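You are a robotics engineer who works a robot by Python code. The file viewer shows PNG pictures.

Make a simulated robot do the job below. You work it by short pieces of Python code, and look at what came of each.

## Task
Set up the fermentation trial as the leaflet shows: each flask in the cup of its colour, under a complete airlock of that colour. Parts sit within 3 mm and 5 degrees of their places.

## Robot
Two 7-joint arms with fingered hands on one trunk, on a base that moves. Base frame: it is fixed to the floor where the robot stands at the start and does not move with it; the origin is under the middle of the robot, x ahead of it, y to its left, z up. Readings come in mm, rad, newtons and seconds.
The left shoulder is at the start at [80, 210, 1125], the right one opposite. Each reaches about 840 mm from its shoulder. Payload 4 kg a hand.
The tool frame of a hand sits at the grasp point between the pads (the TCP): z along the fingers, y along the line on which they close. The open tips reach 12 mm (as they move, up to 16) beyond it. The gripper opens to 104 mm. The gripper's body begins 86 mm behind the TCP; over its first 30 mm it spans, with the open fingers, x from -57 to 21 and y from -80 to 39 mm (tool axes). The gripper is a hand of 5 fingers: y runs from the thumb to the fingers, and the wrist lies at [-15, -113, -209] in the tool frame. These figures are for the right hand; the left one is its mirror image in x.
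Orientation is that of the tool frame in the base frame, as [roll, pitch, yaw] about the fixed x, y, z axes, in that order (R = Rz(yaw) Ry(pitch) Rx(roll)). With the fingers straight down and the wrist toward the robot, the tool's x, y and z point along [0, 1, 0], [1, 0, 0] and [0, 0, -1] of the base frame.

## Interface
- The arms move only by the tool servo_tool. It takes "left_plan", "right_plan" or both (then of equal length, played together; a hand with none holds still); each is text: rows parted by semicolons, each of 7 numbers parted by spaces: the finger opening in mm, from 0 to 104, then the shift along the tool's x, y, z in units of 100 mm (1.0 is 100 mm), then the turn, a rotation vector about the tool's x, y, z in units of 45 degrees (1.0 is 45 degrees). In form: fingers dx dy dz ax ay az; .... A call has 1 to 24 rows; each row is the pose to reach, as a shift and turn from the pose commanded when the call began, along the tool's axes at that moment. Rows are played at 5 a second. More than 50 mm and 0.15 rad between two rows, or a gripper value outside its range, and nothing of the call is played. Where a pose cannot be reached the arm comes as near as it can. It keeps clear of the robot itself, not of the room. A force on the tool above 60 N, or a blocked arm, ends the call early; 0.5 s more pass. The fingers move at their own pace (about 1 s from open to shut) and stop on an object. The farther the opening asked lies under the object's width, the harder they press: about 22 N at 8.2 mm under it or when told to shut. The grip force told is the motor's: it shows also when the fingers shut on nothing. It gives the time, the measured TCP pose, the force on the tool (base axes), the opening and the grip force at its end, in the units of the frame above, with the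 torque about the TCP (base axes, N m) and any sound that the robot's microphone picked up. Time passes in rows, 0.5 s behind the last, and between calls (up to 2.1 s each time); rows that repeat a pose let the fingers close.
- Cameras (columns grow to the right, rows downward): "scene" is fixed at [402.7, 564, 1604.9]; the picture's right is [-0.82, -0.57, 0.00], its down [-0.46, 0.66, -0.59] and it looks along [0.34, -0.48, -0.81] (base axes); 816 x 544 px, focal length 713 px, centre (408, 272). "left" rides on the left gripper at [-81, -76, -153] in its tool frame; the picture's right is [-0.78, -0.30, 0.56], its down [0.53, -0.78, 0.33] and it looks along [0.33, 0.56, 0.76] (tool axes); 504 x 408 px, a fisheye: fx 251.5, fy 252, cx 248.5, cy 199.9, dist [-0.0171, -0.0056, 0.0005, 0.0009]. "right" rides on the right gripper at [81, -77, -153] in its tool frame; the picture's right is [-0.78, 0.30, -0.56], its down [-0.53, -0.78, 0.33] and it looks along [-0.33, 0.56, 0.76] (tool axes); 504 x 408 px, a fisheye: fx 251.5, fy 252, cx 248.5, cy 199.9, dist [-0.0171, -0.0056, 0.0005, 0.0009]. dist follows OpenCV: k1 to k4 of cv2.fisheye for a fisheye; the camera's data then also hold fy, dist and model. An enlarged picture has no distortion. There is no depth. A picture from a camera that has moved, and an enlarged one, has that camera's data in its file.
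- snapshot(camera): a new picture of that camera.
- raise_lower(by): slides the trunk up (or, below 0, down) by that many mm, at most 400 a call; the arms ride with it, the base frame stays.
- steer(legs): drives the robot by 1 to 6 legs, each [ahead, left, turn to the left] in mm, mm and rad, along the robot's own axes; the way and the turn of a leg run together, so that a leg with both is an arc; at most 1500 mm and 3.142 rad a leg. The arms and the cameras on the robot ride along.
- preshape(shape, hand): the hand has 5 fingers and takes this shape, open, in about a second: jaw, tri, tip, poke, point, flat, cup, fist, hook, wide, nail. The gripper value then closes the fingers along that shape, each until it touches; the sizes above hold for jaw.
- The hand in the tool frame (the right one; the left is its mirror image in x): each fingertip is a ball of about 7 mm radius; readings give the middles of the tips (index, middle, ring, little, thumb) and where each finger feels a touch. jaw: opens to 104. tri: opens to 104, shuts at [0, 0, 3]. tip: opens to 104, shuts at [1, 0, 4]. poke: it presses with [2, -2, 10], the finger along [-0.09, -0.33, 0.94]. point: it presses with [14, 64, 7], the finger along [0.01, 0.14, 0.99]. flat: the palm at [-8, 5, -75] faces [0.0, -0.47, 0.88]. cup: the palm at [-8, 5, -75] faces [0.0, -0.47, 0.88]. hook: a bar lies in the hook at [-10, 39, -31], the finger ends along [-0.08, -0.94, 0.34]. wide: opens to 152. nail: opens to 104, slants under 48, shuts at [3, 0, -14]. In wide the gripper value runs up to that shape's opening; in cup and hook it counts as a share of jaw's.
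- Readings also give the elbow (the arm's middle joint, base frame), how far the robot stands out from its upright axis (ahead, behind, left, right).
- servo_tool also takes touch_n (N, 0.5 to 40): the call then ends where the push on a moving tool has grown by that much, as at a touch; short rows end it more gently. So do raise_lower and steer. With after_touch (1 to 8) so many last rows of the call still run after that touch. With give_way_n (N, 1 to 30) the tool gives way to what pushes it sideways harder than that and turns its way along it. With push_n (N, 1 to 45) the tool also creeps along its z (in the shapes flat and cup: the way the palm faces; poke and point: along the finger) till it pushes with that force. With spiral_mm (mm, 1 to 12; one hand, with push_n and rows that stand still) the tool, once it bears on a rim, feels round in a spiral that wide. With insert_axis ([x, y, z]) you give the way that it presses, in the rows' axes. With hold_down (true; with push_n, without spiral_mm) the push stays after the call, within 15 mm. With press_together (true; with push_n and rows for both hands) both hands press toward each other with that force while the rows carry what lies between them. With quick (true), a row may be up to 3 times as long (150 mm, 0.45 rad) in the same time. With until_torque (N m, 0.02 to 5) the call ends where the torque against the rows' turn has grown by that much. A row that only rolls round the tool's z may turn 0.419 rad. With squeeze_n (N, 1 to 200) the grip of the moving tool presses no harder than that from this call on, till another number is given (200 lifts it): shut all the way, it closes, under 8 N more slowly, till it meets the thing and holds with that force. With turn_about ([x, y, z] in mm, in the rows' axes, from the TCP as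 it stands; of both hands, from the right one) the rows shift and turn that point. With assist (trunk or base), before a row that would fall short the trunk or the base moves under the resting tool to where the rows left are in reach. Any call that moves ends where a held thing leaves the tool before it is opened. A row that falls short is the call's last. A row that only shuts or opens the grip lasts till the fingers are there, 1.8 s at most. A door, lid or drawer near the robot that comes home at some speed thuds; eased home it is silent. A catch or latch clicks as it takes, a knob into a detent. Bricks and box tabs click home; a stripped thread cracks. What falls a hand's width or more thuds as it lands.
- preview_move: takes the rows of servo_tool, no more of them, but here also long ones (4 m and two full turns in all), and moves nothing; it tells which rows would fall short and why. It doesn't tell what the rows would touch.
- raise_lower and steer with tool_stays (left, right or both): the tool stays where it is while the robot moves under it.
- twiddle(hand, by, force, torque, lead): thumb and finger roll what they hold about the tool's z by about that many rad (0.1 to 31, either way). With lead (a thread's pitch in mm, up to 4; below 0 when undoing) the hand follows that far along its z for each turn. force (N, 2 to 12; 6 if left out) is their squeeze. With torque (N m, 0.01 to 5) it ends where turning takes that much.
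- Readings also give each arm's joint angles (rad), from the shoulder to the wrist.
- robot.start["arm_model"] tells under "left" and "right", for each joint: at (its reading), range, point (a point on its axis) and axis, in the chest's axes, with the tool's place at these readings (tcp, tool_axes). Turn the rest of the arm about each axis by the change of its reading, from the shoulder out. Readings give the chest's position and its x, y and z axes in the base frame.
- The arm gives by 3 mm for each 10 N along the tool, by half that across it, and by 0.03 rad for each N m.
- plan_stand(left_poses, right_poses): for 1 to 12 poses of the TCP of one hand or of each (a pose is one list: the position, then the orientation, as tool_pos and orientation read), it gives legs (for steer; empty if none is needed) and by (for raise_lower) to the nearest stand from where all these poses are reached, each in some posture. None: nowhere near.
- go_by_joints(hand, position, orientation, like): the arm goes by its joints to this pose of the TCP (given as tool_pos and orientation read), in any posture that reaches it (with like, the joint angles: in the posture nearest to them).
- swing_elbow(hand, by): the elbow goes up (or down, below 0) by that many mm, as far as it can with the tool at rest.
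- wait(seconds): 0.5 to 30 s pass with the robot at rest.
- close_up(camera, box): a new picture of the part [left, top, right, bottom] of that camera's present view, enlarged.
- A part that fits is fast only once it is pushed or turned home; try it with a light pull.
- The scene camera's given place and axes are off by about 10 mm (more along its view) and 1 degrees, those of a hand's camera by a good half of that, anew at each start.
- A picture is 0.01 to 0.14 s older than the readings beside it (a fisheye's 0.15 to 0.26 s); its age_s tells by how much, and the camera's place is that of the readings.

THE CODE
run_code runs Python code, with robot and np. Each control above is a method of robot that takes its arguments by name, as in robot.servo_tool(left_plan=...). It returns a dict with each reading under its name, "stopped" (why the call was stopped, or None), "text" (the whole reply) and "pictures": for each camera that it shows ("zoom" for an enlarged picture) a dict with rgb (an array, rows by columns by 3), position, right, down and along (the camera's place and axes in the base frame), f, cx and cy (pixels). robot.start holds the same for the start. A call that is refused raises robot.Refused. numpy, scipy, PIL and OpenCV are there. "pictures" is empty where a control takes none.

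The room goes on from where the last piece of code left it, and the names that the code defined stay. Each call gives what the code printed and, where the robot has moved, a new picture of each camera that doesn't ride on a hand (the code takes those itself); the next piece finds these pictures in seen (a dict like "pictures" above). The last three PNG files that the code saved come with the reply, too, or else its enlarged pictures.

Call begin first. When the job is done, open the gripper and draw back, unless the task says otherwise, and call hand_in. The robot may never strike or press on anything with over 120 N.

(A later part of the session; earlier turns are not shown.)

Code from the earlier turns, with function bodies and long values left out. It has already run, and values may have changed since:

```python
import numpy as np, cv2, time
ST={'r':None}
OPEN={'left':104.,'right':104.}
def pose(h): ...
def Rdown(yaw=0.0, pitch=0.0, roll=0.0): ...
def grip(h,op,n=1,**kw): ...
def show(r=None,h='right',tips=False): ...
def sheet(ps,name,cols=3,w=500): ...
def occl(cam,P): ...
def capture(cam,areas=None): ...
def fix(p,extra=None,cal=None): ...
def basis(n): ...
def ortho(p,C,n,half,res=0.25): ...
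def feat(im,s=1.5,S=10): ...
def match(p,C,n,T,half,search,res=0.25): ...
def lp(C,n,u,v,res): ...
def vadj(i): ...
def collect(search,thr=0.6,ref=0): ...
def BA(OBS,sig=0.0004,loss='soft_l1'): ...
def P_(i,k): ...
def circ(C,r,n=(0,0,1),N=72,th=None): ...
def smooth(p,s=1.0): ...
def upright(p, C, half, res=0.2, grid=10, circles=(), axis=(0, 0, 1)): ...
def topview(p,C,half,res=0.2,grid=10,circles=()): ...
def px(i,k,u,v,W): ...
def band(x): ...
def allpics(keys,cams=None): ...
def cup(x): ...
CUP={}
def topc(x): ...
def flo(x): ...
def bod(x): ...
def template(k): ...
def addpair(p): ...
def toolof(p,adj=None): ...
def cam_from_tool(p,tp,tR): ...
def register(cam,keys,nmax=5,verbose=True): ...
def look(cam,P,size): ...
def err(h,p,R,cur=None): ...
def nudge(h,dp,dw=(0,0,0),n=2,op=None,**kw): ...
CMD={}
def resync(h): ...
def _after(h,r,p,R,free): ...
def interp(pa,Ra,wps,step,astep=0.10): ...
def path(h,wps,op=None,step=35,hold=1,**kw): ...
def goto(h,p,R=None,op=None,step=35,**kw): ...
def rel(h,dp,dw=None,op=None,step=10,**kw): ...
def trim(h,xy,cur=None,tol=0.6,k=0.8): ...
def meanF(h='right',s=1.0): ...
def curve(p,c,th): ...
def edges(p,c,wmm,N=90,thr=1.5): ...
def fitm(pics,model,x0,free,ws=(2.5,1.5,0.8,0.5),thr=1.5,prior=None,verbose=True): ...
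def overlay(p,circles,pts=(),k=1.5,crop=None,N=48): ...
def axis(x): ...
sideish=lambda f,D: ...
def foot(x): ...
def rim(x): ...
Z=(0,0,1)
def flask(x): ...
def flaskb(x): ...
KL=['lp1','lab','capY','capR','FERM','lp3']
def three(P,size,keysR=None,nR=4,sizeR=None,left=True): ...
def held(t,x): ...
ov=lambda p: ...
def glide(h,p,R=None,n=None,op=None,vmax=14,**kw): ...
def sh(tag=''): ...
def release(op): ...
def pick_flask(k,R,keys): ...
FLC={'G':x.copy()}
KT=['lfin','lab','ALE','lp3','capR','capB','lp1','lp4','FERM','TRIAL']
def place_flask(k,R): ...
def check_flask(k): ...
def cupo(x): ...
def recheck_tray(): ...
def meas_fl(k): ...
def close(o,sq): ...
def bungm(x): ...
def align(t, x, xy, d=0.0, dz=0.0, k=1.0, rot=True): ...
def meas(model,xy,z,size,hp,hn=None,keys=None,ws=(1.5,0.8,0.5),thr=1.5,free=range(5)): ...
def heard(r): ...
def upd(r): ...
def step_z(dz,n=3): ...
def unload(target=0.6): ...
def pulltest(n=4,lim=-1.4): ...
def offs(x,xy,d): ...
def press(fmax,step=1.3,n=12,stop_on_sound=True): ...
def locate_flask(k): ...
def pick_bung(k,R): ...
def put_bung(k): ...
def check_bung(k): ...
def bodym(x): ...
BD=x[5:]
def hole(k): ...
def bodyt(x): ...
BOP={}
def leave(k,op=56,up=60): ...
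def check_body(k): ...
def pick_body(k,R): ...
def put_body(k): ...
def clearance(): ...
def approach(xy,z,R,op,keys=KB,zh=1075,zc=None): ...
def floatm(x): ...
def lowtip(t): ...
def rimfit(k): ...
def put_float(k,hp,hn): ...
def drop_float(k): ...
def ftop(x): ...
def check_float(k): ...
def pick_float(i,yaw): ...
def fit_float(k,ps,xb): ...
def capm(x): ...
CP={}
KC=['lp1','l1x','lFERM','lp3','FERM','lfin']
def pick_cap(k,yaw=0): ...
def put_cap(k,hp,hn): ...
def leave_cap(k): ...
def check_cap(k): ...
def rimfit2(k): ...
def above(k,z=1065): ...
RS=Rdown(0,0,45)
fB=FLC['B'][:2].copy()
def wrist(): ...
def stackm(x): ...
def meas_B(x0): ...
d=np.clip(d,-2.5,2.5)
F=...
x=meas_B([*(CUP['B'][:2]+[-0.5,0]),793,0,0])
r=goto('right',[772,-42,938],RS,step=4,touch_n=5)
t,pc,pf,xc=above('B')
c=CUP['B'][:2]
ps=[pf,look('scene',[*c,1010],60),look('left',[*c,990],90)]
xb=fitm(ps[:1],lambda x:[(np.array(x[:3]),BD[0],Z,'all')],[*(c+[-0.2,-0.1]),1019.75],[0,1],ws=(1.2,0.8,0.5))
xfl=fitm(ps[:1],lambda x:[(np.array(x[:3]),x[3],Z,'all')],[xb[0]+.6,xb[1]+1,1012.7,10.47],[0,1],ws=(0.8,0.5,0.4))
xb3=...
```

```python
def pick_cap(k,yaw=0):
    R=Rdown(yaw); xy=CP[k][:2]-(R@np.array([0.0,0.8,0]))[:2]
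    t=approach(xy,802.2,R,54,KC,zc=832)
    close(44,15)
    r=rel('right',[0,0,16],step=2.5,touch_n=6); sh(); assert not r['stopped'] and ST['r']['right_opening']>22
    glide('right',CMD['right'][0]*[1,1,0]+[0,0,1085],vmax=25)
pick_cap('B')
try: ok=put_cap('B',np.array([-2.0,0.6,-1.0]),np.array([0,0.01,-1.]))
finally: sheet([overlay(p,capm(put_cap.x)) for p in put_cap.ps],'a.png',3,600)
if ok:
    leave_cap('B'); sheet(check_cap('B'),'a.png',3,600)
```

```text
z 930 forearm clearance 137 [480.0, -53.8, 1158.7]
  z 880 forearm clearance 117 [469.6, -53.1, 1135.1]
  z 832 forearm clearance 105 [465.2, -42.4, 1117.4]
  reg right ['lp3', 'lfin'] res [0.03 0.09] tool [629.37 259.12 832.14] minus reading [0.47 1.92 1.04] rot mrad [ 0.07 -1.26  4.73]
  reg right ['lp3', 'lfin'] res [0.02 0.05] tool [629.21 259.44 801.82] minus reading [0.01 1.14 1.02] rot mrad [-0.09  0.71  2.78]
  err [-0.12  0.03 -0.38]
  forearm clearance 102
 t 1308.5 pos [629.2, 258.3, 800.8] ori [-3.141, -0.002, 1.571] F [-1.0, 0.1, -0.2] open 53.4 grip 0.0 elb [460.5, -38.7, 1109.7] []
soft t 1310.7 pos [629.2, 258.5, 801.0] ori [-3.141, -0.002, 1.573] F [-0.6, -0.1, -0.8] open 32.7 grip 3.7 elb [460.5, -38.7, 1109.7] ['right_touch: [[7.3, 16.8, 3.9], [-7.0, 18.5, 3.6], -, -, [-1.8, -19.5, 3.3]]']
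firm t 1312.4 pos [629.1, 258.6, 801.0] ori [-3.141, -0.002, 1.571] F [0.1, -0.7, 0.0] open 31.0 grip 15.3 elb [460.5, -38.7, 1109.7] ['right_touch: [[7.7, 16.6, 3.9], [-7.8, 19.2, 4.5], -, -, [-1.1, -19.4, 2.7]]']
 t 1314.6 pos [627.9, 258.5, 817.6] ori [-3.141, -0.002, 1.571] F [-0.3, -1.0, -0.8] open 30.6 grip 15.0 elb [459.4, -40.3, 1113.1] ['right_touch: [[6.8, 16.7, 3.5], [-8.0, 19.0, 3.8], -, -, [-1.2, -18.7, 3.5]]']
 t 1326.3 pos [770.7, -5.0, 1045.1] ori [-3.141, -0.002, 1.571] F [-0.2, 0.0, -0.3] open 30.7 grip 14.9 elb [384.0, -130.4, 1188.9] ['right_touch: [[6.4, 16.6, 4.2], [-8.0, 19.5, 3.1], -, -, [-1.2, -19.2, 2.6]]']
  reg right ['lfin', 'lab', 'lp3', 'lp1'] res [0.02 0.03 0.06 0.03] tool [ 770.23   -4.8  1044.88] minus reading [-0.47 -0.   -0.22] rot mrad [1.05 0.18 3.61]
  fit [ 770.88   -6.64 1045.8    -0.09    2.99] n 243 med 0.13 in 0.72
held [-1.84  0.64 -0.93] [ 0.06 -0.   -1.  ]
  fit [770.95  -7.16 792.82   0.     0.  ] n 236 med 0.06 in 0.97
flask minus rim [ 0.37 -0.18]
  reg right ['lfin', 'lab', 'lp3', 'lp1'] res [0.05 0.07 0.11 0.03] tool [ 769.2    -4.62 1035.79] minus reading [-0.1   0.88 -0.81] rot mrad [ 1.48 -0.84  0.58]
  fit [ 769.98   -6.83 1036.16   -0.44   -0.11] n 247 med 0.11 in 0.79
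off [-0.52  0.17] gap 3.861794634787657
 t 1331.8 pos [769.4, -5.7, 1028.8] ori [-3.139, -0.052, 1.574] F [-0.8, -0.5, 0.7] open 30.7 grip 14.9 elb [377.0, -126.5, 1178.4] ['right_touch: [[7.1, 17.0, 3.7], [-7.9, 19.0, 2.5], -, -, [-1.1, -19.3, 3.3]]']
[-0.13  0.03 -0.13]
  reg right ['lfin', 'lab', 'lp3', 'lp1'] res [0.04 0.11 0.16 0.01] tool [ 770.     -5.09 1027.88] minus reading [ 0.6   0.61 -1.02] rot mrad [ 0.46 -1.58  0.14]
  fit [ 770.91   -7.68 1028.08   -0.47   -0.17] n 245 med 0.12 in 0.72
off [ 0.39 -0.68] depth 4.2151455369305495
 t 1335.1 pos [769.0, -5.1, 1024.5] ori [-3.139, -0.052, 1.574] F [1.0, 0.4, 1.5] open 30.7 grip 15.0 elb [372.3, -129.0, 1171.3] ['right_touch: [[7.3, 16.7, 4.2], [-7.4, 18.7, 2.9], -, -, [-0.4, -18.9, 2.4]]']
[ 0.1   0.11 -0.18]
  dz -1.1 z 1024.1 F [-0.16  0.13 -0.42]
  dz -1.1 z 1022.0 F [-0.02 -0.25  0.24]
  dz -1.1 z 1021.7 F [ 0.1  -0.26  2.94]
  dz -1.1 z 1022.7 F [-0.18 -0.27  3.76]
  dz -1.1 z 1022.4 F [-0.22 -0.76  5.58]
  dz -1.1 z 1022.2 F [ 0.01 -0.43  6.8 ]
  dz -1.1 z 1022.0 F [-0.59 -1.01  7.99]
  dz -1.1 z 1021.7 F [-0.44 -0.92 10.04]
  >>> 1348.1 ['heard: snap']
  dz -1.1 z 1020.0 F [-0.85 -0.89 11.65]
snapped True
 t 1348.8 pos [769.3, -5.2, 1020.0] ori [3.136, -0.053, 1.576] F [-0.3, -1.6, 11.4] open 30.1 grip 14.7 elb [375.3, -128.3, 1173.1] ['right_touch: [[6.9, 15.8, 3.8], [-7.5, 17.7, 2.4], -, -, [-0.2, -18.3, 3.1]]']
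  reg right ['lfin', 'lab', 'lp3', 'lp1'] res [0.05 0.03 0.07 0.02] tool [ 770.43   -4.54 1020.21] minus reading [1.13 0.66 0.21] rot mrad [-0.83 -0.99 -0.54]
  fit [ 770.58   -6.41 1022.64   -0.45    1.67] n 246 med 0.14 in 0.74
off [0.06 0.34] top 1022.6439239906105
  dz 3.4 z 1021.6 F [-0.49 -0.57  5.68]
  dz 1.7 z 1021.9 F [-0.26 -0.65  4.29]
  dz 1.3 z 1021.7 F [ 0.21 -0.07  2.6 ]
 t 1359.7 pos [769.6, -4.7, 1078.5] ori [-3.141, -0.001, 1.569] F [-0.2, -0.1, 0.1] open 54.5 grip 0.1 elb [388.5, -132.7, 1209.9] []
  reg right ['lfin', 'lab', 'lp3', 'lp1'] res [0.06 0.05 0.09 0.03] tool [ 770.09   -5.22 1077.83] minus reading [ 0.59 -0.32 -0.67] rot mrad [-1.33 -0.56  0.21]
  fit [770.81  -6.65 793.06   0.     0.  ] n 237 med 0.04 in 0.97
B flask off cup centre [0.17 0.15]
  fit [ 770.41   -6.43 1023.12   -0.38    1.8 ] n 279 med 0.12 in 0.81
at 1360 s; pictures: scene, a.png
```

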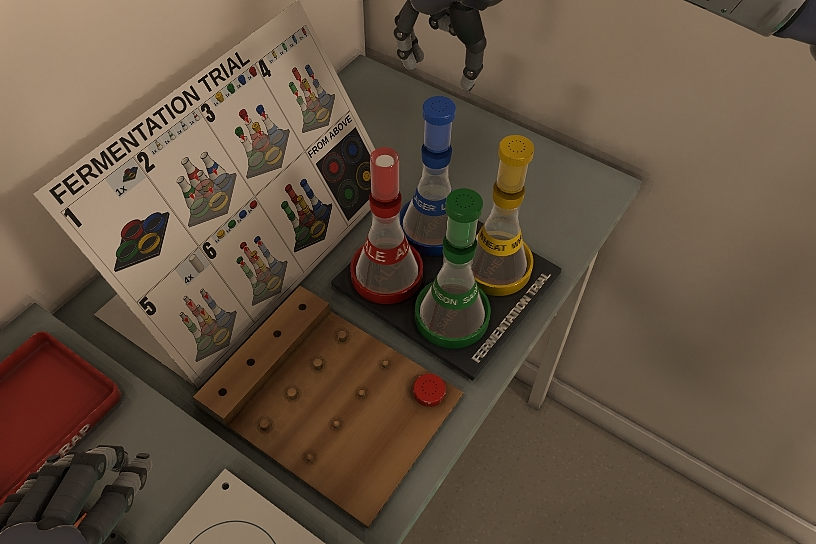

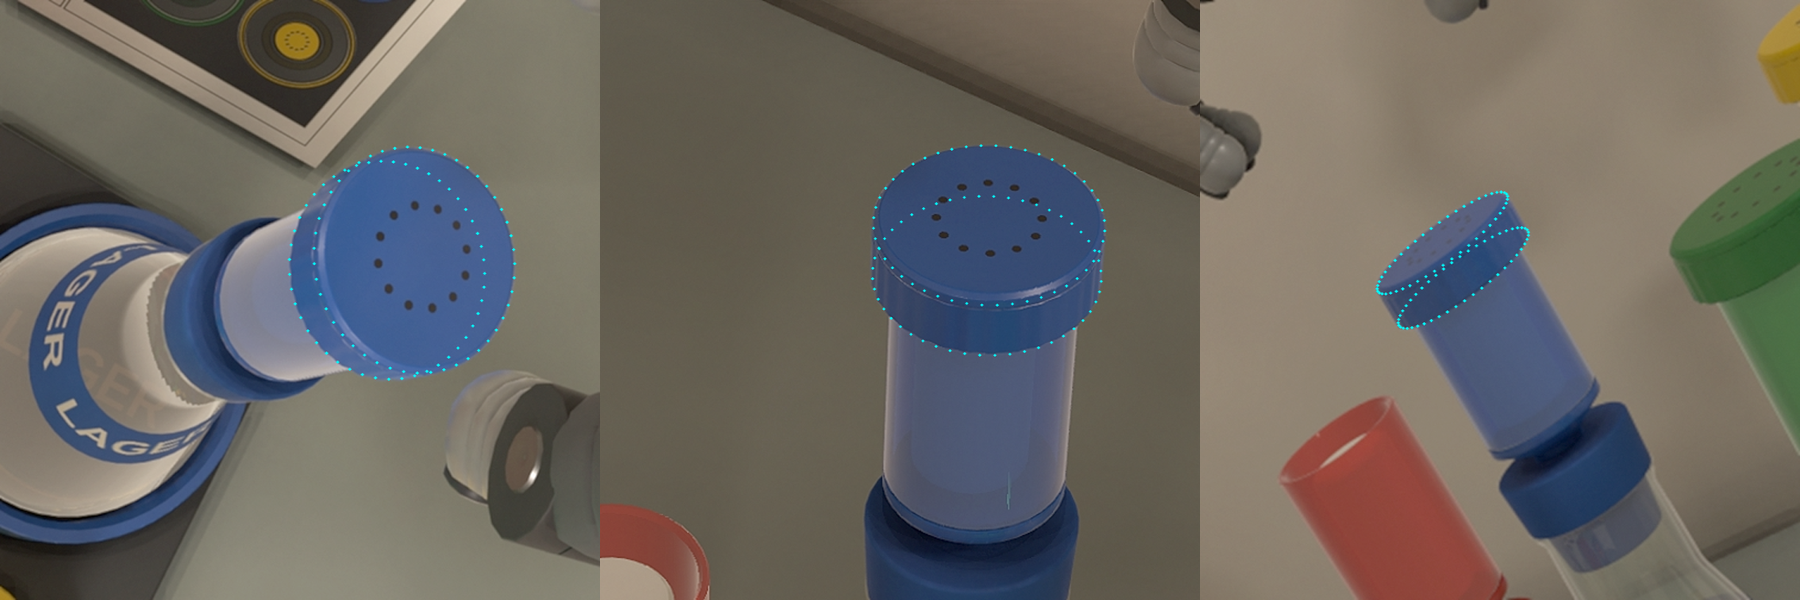

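```python
pick_cap('R')
try: ok=put_cap('R',np.array([-2.0,0.6,-1.0]),np.array([0.02,0.0,-1.]))
finally: sheet([overlay(p,capm(put_cap.x)) for p in put_cap.ps],'a.png',3,600)
if ok:
    leave_cap('R'); sheet(check_cap('R'),'a.png',3,600)
```

```text
z 930 forearm clearance 136 [421.6, -91.6, 1145.5]
  z 880 forearm clearance 114 [412.0, -85.7, 1126.5]
  z 832 forearm clearance 101 [404.8, -76.4, 1109.7]
  reg right ['lp3', 'lfin'] res [0.08 0.1 ] tool [630.72 210.37 832.34] minus reading [ 0.52  0.87 -0.16] rot mrad [-1.43 -0.72  1.31]
  reg right ['lp3', 'lfin'] res [0.03 0.03] tool [629.08 208.99 802.19] minus reading [0.18 0.89 0.09] rot mrad [-0.72  0.14  1.17]
  err [-0.5  -0.41 -0.01]
  forearm clearance 101
 t 1373.0 pos [628.9, 208.1, 802.1] ori [-3.141, -0.003, 1.568] F [0.8, 0.9, -0.2] open 54.1 grip 0.0 elb [396.7, -74.1, 1097.2] []
soft t 1375.2 pos [629.0, 208.0, 802.2] ori [3.14, -0.001, 1.568] F [-0.7, -0.3, 0.1] open 33.0 grip 4.5 elb [396.7, -74.1, 1097.2] ['right_touch: [[6.6, 17.4, 3.9], [-6.8, 18.6, 4.1], -, -, [-0.8, -19.7, 3.3]]']
firm t 1376.9 pos [629.0, 208.0, 802.1] ori [3.14, -0.001, 1.568] F [0.0, 0.0, 0.5] open 30.5 grip 15.0 elb [396.7, -74.1, 1097.2] ['right_touch: [[7.8, 16.5, 4.0], [-8.2, 18.6, 3.8], -, -, [-1.5, -19.8, 3.0]]']
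 t 1379.1 pos [629.4, 207.6, 817.8] ori [3.14, -0.001, 1.568] F [-0.1, 0.1, 0.1] open 30.5 grip 15.1 elb [399.0, -75.8, 1101.0] ['right_touch: [[8.5, 16.8, 3.3], [-8.4, 18.0, 3.9], -, -, [-0.8, -19.9, 4.0]]']
 t 1388.5 pos [774.8, 99.2, 1045.1] ori [-3.141, -0.003, 1.569] F [-0.2, 0.1, 0.2] open 30.2 grip 15.2 elb [434.3, -108.2, 1198.5] ['right_touch: [[6.0, 17.2, 4.0], [-6.8, 17.5, 3.6], -, -, [-1.0, -18.5, 3.3]]']
  reg right ['lfin', 'lp3', 'lp1', 'l1x'] res [0.11 0.05 0.04 0.09] tool [ 775.2   100.41 1045.62] minus reading [0.3  1.21 0.32] rot mrad [-1.93 -0.01 -0.03]
  fit [ 775.54   99.53 1046.11   -0.45    0.45] n 249 med 0.14 in 0.75
held [-0.88  0.34 -0.49] [ 0.01 -0.01 -1.  ]
  fit [775.38  97.67 793.21   0.     0.  ] n 246 med 0.03 in 1.00
flask minus rim [0.01 0.34]
  reg right ['lfin', 'lp3', 'lp1', 'l1x'] res [0.08 0.11 0.05 0.04] tool [ 775.73   97.33 1035.36] minus reading [-0.57  0.13 -1.14] rot mrad [1.2  0.94 0.5 ]
  fit [ 776.47   96.39 1035.28    0.76    0.44] n 247 med 0.13 in 0.76
off [ 0.96 -1.02] gap 2.9753735525846423
  reg right ['lfin', 'lp3', 'lp1', 'l1x'] res [0.08 0.1  0.01 0.01] tool [ 774.61   98.29 1035.09] minus reading [ 0.41 -0.81 -0.81] rot mrad [1.5  1.27 0.59]
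  fit [ 775.52   97.13 1034.82    0.83    0.19] n 252 med 0.15 in 0.75
off [-0.01 -0.24] gap 2.5195338960911613
 t 1394.6 pos [773.6, 96.6, 1029.5] ori [-3.133, -0.003, 1.573] F [0.5, -0.1, 0.6] open 29.2 grip 14.9 elb [429.6, -107.1, 1188.6] ['right_touch: [[7.9, 16.5, 4.0], [-6.4, 19.6, 4.8], -, -, [-0.6, -18.9, 3.1]]']
[0.19 0.06 0.  ]
  reg right ['lfin', 'lp3', 'lp1', 'l1x'] res [0.07 0.07 0.09 0.04] tool [ 774.22   98.66 1029.65] minus reading [0.52 1.96 0.05] rot mrad [ 0.88 -0.01 -0.07]
  fit [ 775.12   97.2  1029.6     0.64   -0.58] n 249 med 0.14 in 0.73
off [-0.34 -0.05] depth 2.6955352576640053
 t 1398.3 pos [774.3, 97.2, 1022.9] ori [-3.133, -0.003, 1.573] F [-1.1, -0.7, 0.4] open 30.1 grip 15.1 elb [429.4, -104.1, 1185.0] ['right_touch: [[6.7, 17.4, 3.8], [-7.1, 19.7, 5.1], -, -, [0.8, -19.3, 2.6]]']
[-0.02 -0.3   0.12]
  dz -1.1 z 1023.7 F [0.19 0.39 0.53]
  dz -1.1 z 1022.7 F [ 0.52 -0.02  2.61]
  dz -1.1 z 1022.6 F [0.27 0.09 3.2 ]
  dz -1.1 z 1022.5 F [-0.02 -0.15  4.85]
  dz -1.1 z 1022.2 F [-0.27  0.04  6.94]
  dz -1.1 z 1021.6 F [-1.15  0.13  8.47]
  dz -1.1 z 1021.2 F [-0.81 -0.28  9.28]
  dz -1.1 z 1020.6 F [-0.66 -0.73  9.65]
  >>> 1412.0 ['heard: snap']
  dz -1.1 z 1020.2 F [ 0.1   0.26 11.54]
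snapped True
 t 1412.7 pos [775.5, 98.8, 1020.2] ori [-3.141, -0.004, 1.573] F [-0.2, 0.2, 10.9] open 31.1 grip 15.3 elb [431.8, -104.4, 1181.5] ['right_touch: [[6.4, 16.4, 3.8], [-8.1, 17.9, 4.2], -, -, [-0.8, -20.7, 2.8]]']
  reg right ['lfin', 'lp3', 'lp1', 'l1x'] res [0.1  0.1  0.01 0.02] tool [ 775.26   99.31 1019.76] minus reading [-0.24  0.51 -0.44] rot mrad [ 0.05 -1.51  0.24]
  fit [ 778.04   96.61 1018.25   -1.66    8.04] n 152 med 0.24 in 0.52
off [ 2.9  -1.83] top 1018.2530347642328
  dz 3.5 z 1021.4 F [1.39 1.2  5.94]
  dz 1.8 z 1021.9 F [0.72 0.93 3.23]
  dz 1.0 z 1020.5 F [0.37 0.92 3.39]
  dz 1.0 z 1020.6 F [-0.27  0.21  1.95]
 t 1425.1 pos [774.8, 96.2, 1079.8] ori [3.14, -0.002, 1.572] F [-0.8, 0.0, -0.6] open 54.0 grip 0.0 elb [439.6, -111.3, 1218.4] []
  reg right ['lfin', 'lab', 'lp3', 'lp1'] res [0.06 0.04 0.05 0.04] tool [ 774.49   98.16 1079.15] minus reading [-0.31  1.86 -0.65] rot mrad [ 0.19 -0.87  0.69]
  fit [774.66  96.45 793.09   0.     0.  ] n 246 med 0.03 in 1.00
R flask off cup centre [-1.4  -0.86]
  fit [ 774.39   96.66 1023.22   -0.94    1.62] n 279 med 0.10 in 0.87
at 1426 s; pictures: scene, a.png
```

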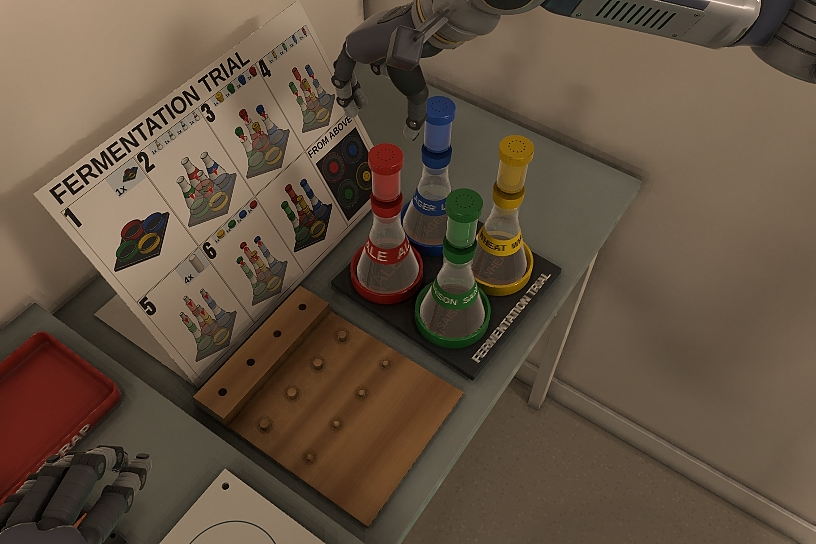

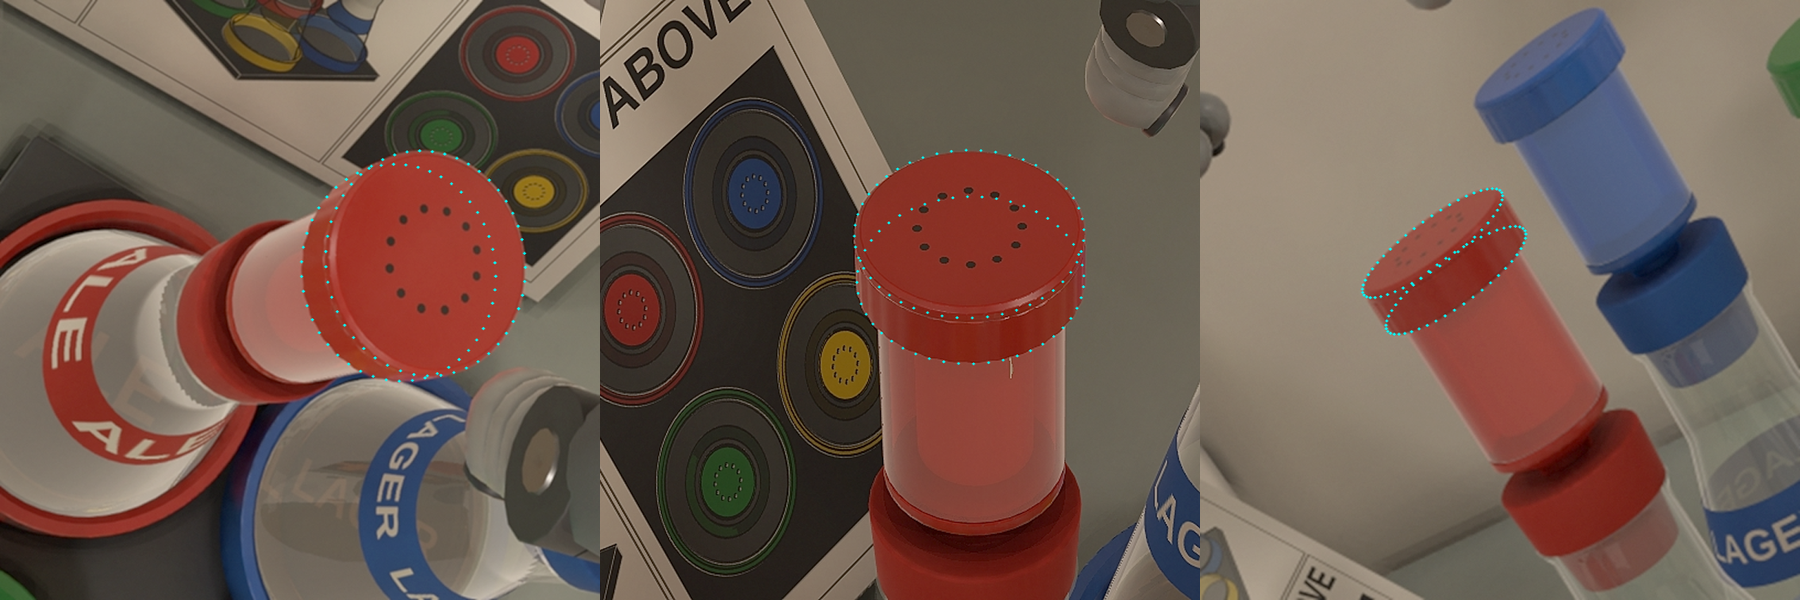

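```python
recheck_tray()
SUR={k:[] for k in 'GYRB'}
def survey(pos,R,ks):
    glide('right',pos,R,vmax=22); meanF(s=1.0); sh(); register('right',KT,5)
    for k in ks:
        c=FLC[k][:2]
        if not occl('right',[*c,990]): SUR[k].append(look('right',[*c,985],115))
survey([680,20,1090],Rdown(20,30),'RB')
register('left',KL,5)
for k in 'GYRB':
    c=FLC[k][:2]; SUR[k]+=[look('scene',[*c,985],115),look('left',[*c,985],115)]
sheet([upright(p,[*FLC[k][:2],985],(30,50),0.15,5) for k in 'RB' for p in SUR[k]],'a.png',6,310)
sheet([upright(p,[*FLC[k][:2],985],(30,50),0.15,5) for k in 'GY' for p in SUR[k]],'b.png',4,400)
```

```text
FERM [-0.03  0.14  0.  ] 0.99
TION [-0.04 -0.    0.  ] 0.99
TRIAL [-0.06  0.07  0.  ] 0.95
 t 1430.0 pos [679.1, 20.7, 1090.9] ori [2.621, -0.005, 1.919] F [0.0, 0.8, 0.8] open 54.0 grip 0.0 elb [211.4, -102.1, 1117.9] []
  reg right ['lp3', 'lp1', 'lp4', 'l1x', 'lFA'] res [0.1  0.04 0.03 0.01 0.15] tool [ 680.59   21.04 1089.91] minus reading [ 1.49  0.34 -0.99] rot mrad [ 1.44 -0.38  1.27]
  reg left ['lp1', 'lab', 'FERM', 'TION', 'lp3'] res [0.05 0.07 0.08 0.06 0.13] tool [ 659.22  557.45 1080.52] minus reading [ 0.02 -1.15 -0.78] rot mrad [ 0.88  0.59 -0.28]
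at 1430 s; pictures: scene, a.png, b.png
```

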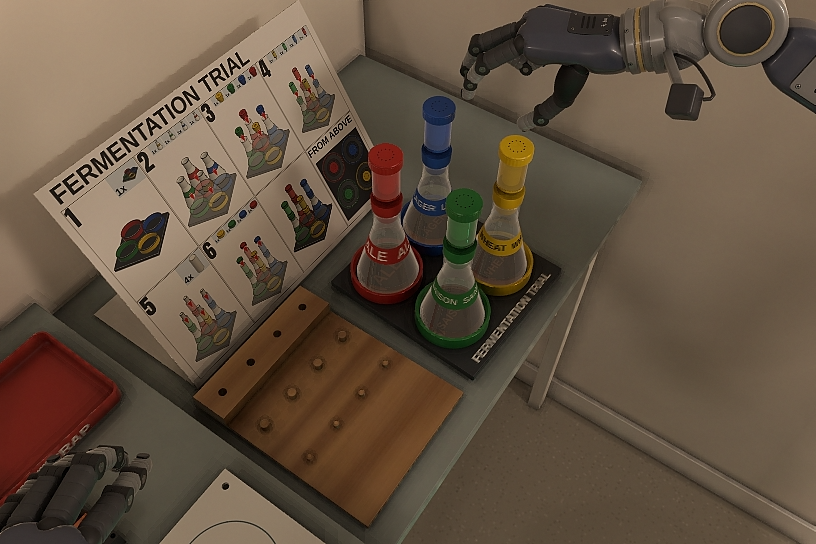

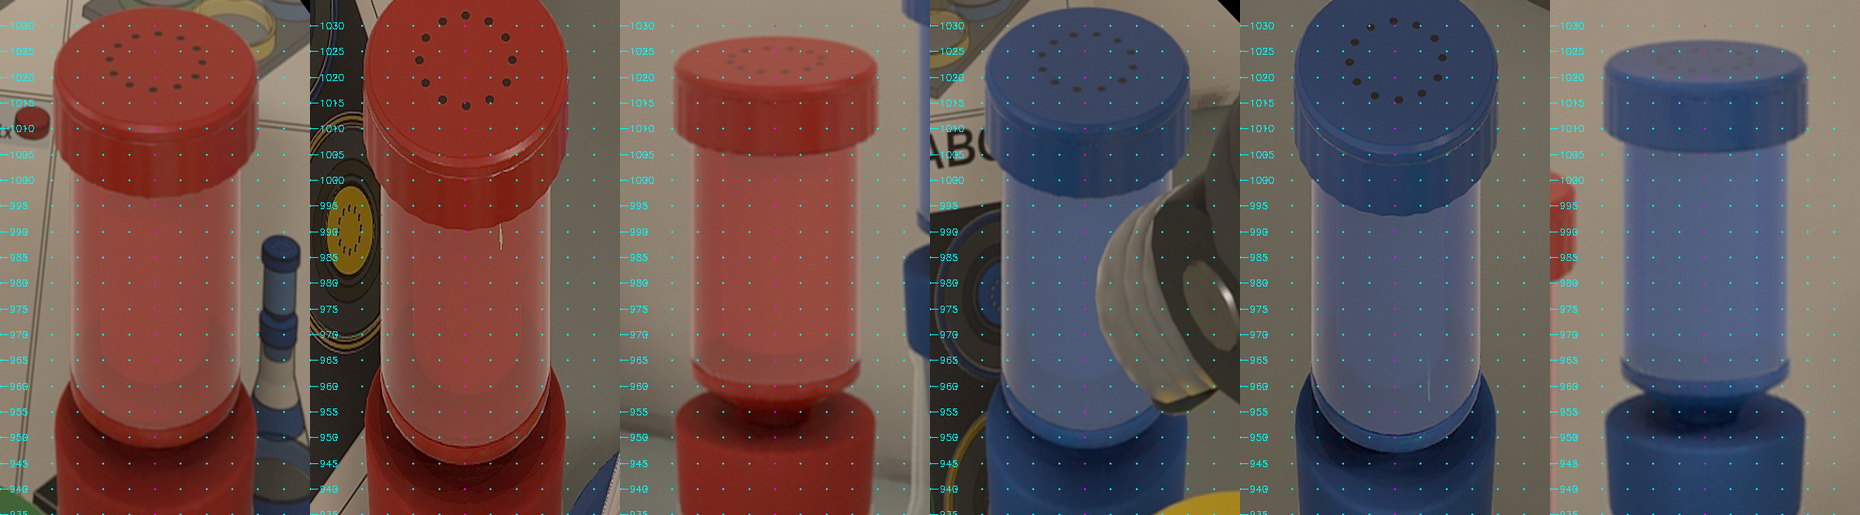

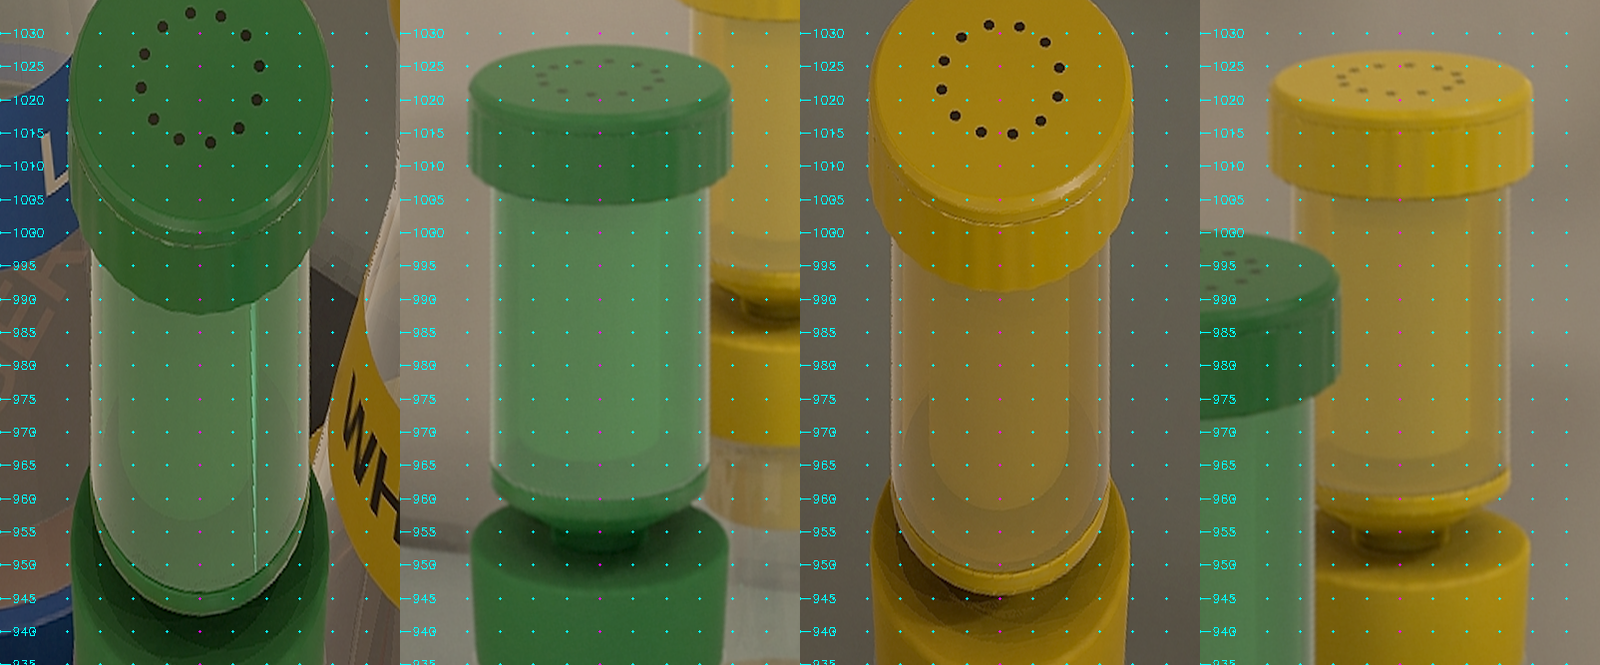

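```python
print(CMD['right'][0], CMD['left'][0])
r=glide('right',CMD['right'][0]+np.array([0,0,70.]))
print(pose('right'))
```

```text
[ 679.77   20.15 1090.22] [ 658.2  557.8 1081.9]
(array([ 678.5,   19. , 1160.6]), array([[-0.34,  0.82,  0.47],
       [ 0.94,  0.29,  0.17],
       [ 0.  ,  0.5 , -0.87]]))
at 1432 s; pictures: scene
```

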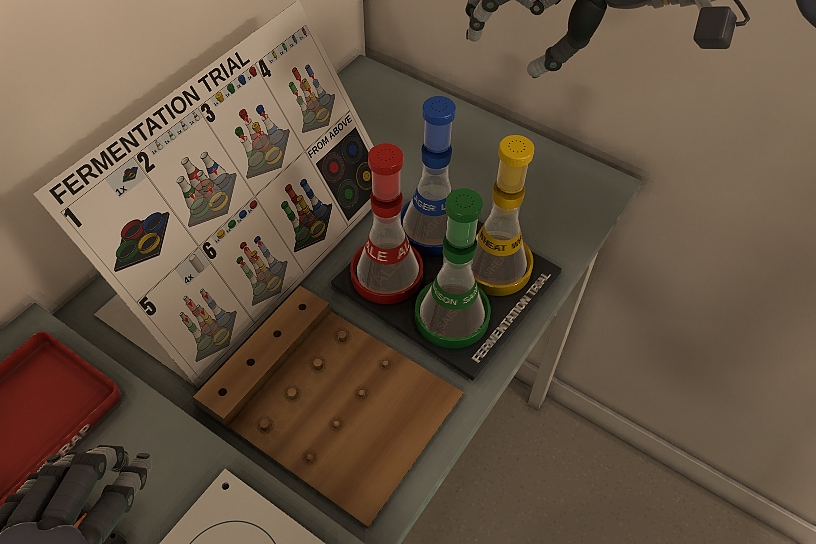

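```python
r=glide('right',[560,120,1190],Rdown(10,20))
r=grip('right',104)
print(pose('right'), pose('left'))
r=robot.wait(seconds=2)
print(r['text'])
from PIL import Image
z=robot.close_up(camera='scene',box=[320,80,580,390])
Image.fromarray(z['pictures']['zoom']['rgb']).save('final_tray.png')
z=robot.close_up(camera='scene',box=[30,0,390,390])
Image.fromarray(z['pictures']['zoom']['rgb']).save('final_leaflet.png')
```

```text
OFF by [ 6.5 -4.2 -1.4] [  7.15 -11.44   8.64] ["right hand out of reach, approached as far as the arm can: row 19 (row 19: the arm would meet the robot's body; short by 5.0 mm and 0.0 rad)", "right joints allow a turn about the tool's z of: [0.0, -2.793]"]
(array([ 566.7,  115.6, 1188.9]), array([[-0.18,  0.92,  0.35],
       [ 0.98,  0.17,  0.07],
       [ 0.  ,  0.35, -0.94]])) (array([ 659.2,  558.8, 1081.3]), array([[ 0.87,  0.43,  0.25],
       [ 0.5 , -0.75, -0.43],
       [ 0.  ,  0.5 , -0.87]]))
t: 1439.7
left_tool_pos: [659.2, 558.8, 1081.3]
left_orientation: [2.618, -0.001, 0.523]
left_contact_force: [-0.7, 0.4, 0.5]
left_mean force: [0.04, -0.05, -0.05]
left_wrist_torque: [0.03, 0.02, 0.0]
left_opening: 103.7
left_gripper_force: 0.1
left_shape: jaw
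left_fingertips: [[-5.8, 57.8, 3.0], [10.9, 59.2, 4.3], [28.0, 59.4, 0.2], [42.7, 57.3, -20.3], [-0.7, -59.3, 1.7]]
left_joint angles: [1.15, 0.592, -0.766, 1.792, 1.541, -1.539, -0.88]
left_elbow: [337.6, 706.7, 1019.5]
right_tool_pos: [566.7, 115.6, 1188.9]
right_orientation: [2.78, -0.005, 1.756]
right_contact_force: [0.6, 0.6, 0.2]
right_mean force: [-0.14, -0.06, 0.05]
right_wrist_torque: [-0.01, -0.02, -0.02]
right_opening: 102.8
right_gripper_force: 0.0
right_shape: tri
right_fingertips: [[9.1, 57.2, 2.8], [-9.3, 59.5, 4.1], [-24.9, -7.3, -55.0], [-36.7, -8.1, -62.0], [0.3, -59.4, 2.7]]
right_joint angles: [1.602, 1.234, -0.885, 2.519, 1.335, -1.408, 0.572]
right_elbow: [261.4, -136.6, 1163.4]
trunk travel left (down, up): [-651.0, 189.0]
robot x, y, heading: [202.2, 353.1, 0.004]
stands out: [522.0, 270.0, 443.0, 561.0]
chest position: [206.4, 350.3, 1274.9]
chest axes: [[1.0, 0.0013, -0.0015], [-0.0013, 1.0, 0.0002], [0.0015, -0.0002, 1.0]]
at 1440 s; pictures: scene, final_tray.png, final_leaflet.png
```

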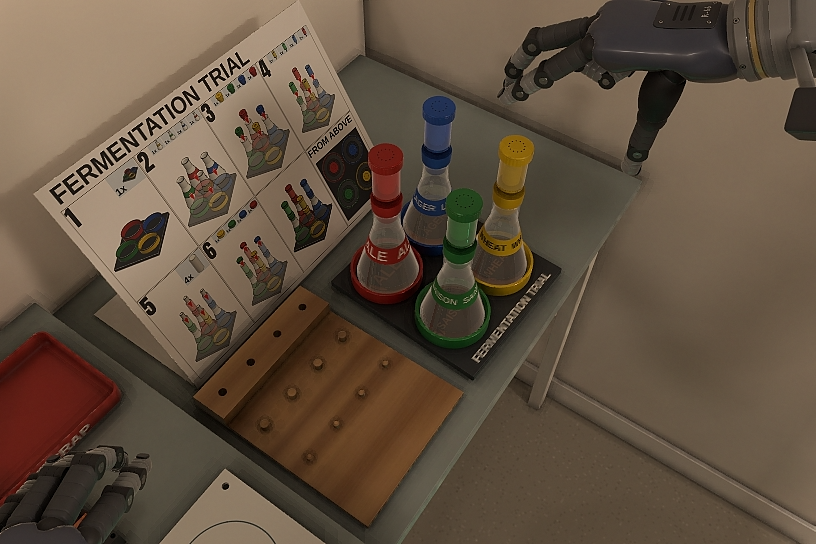

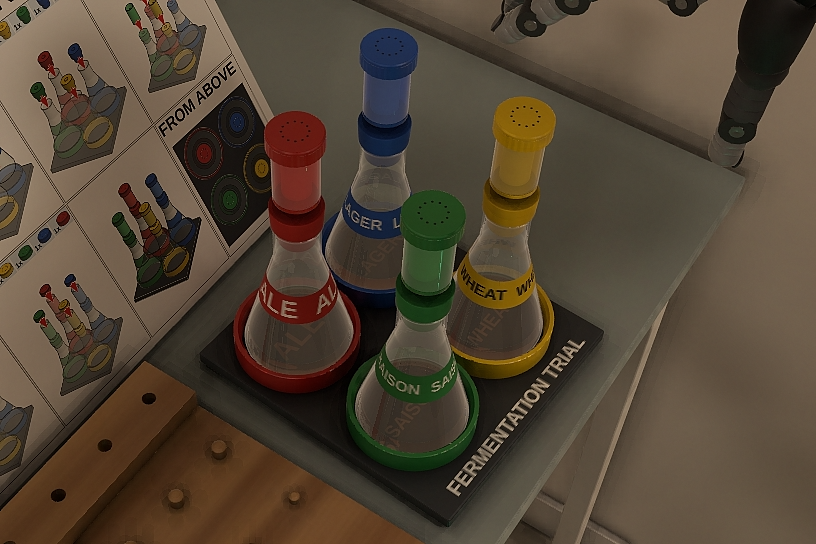

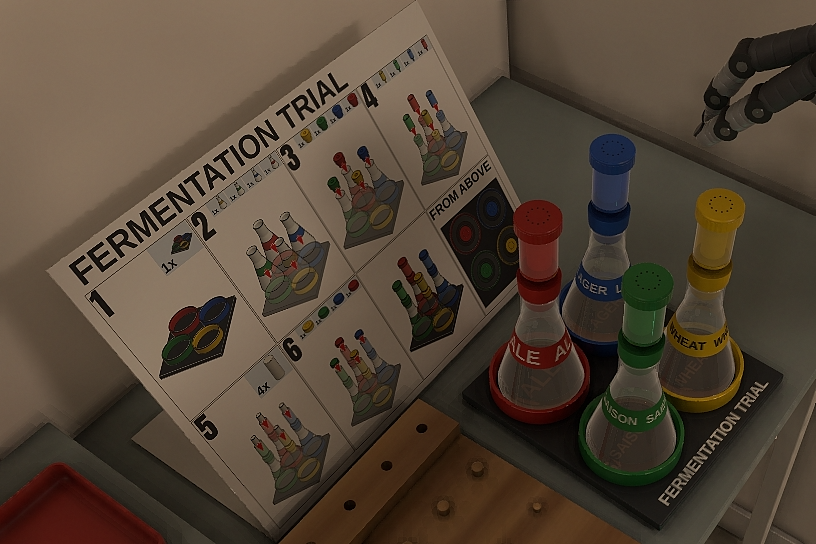

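Request:
hand_in()

```text
Handed in.
```

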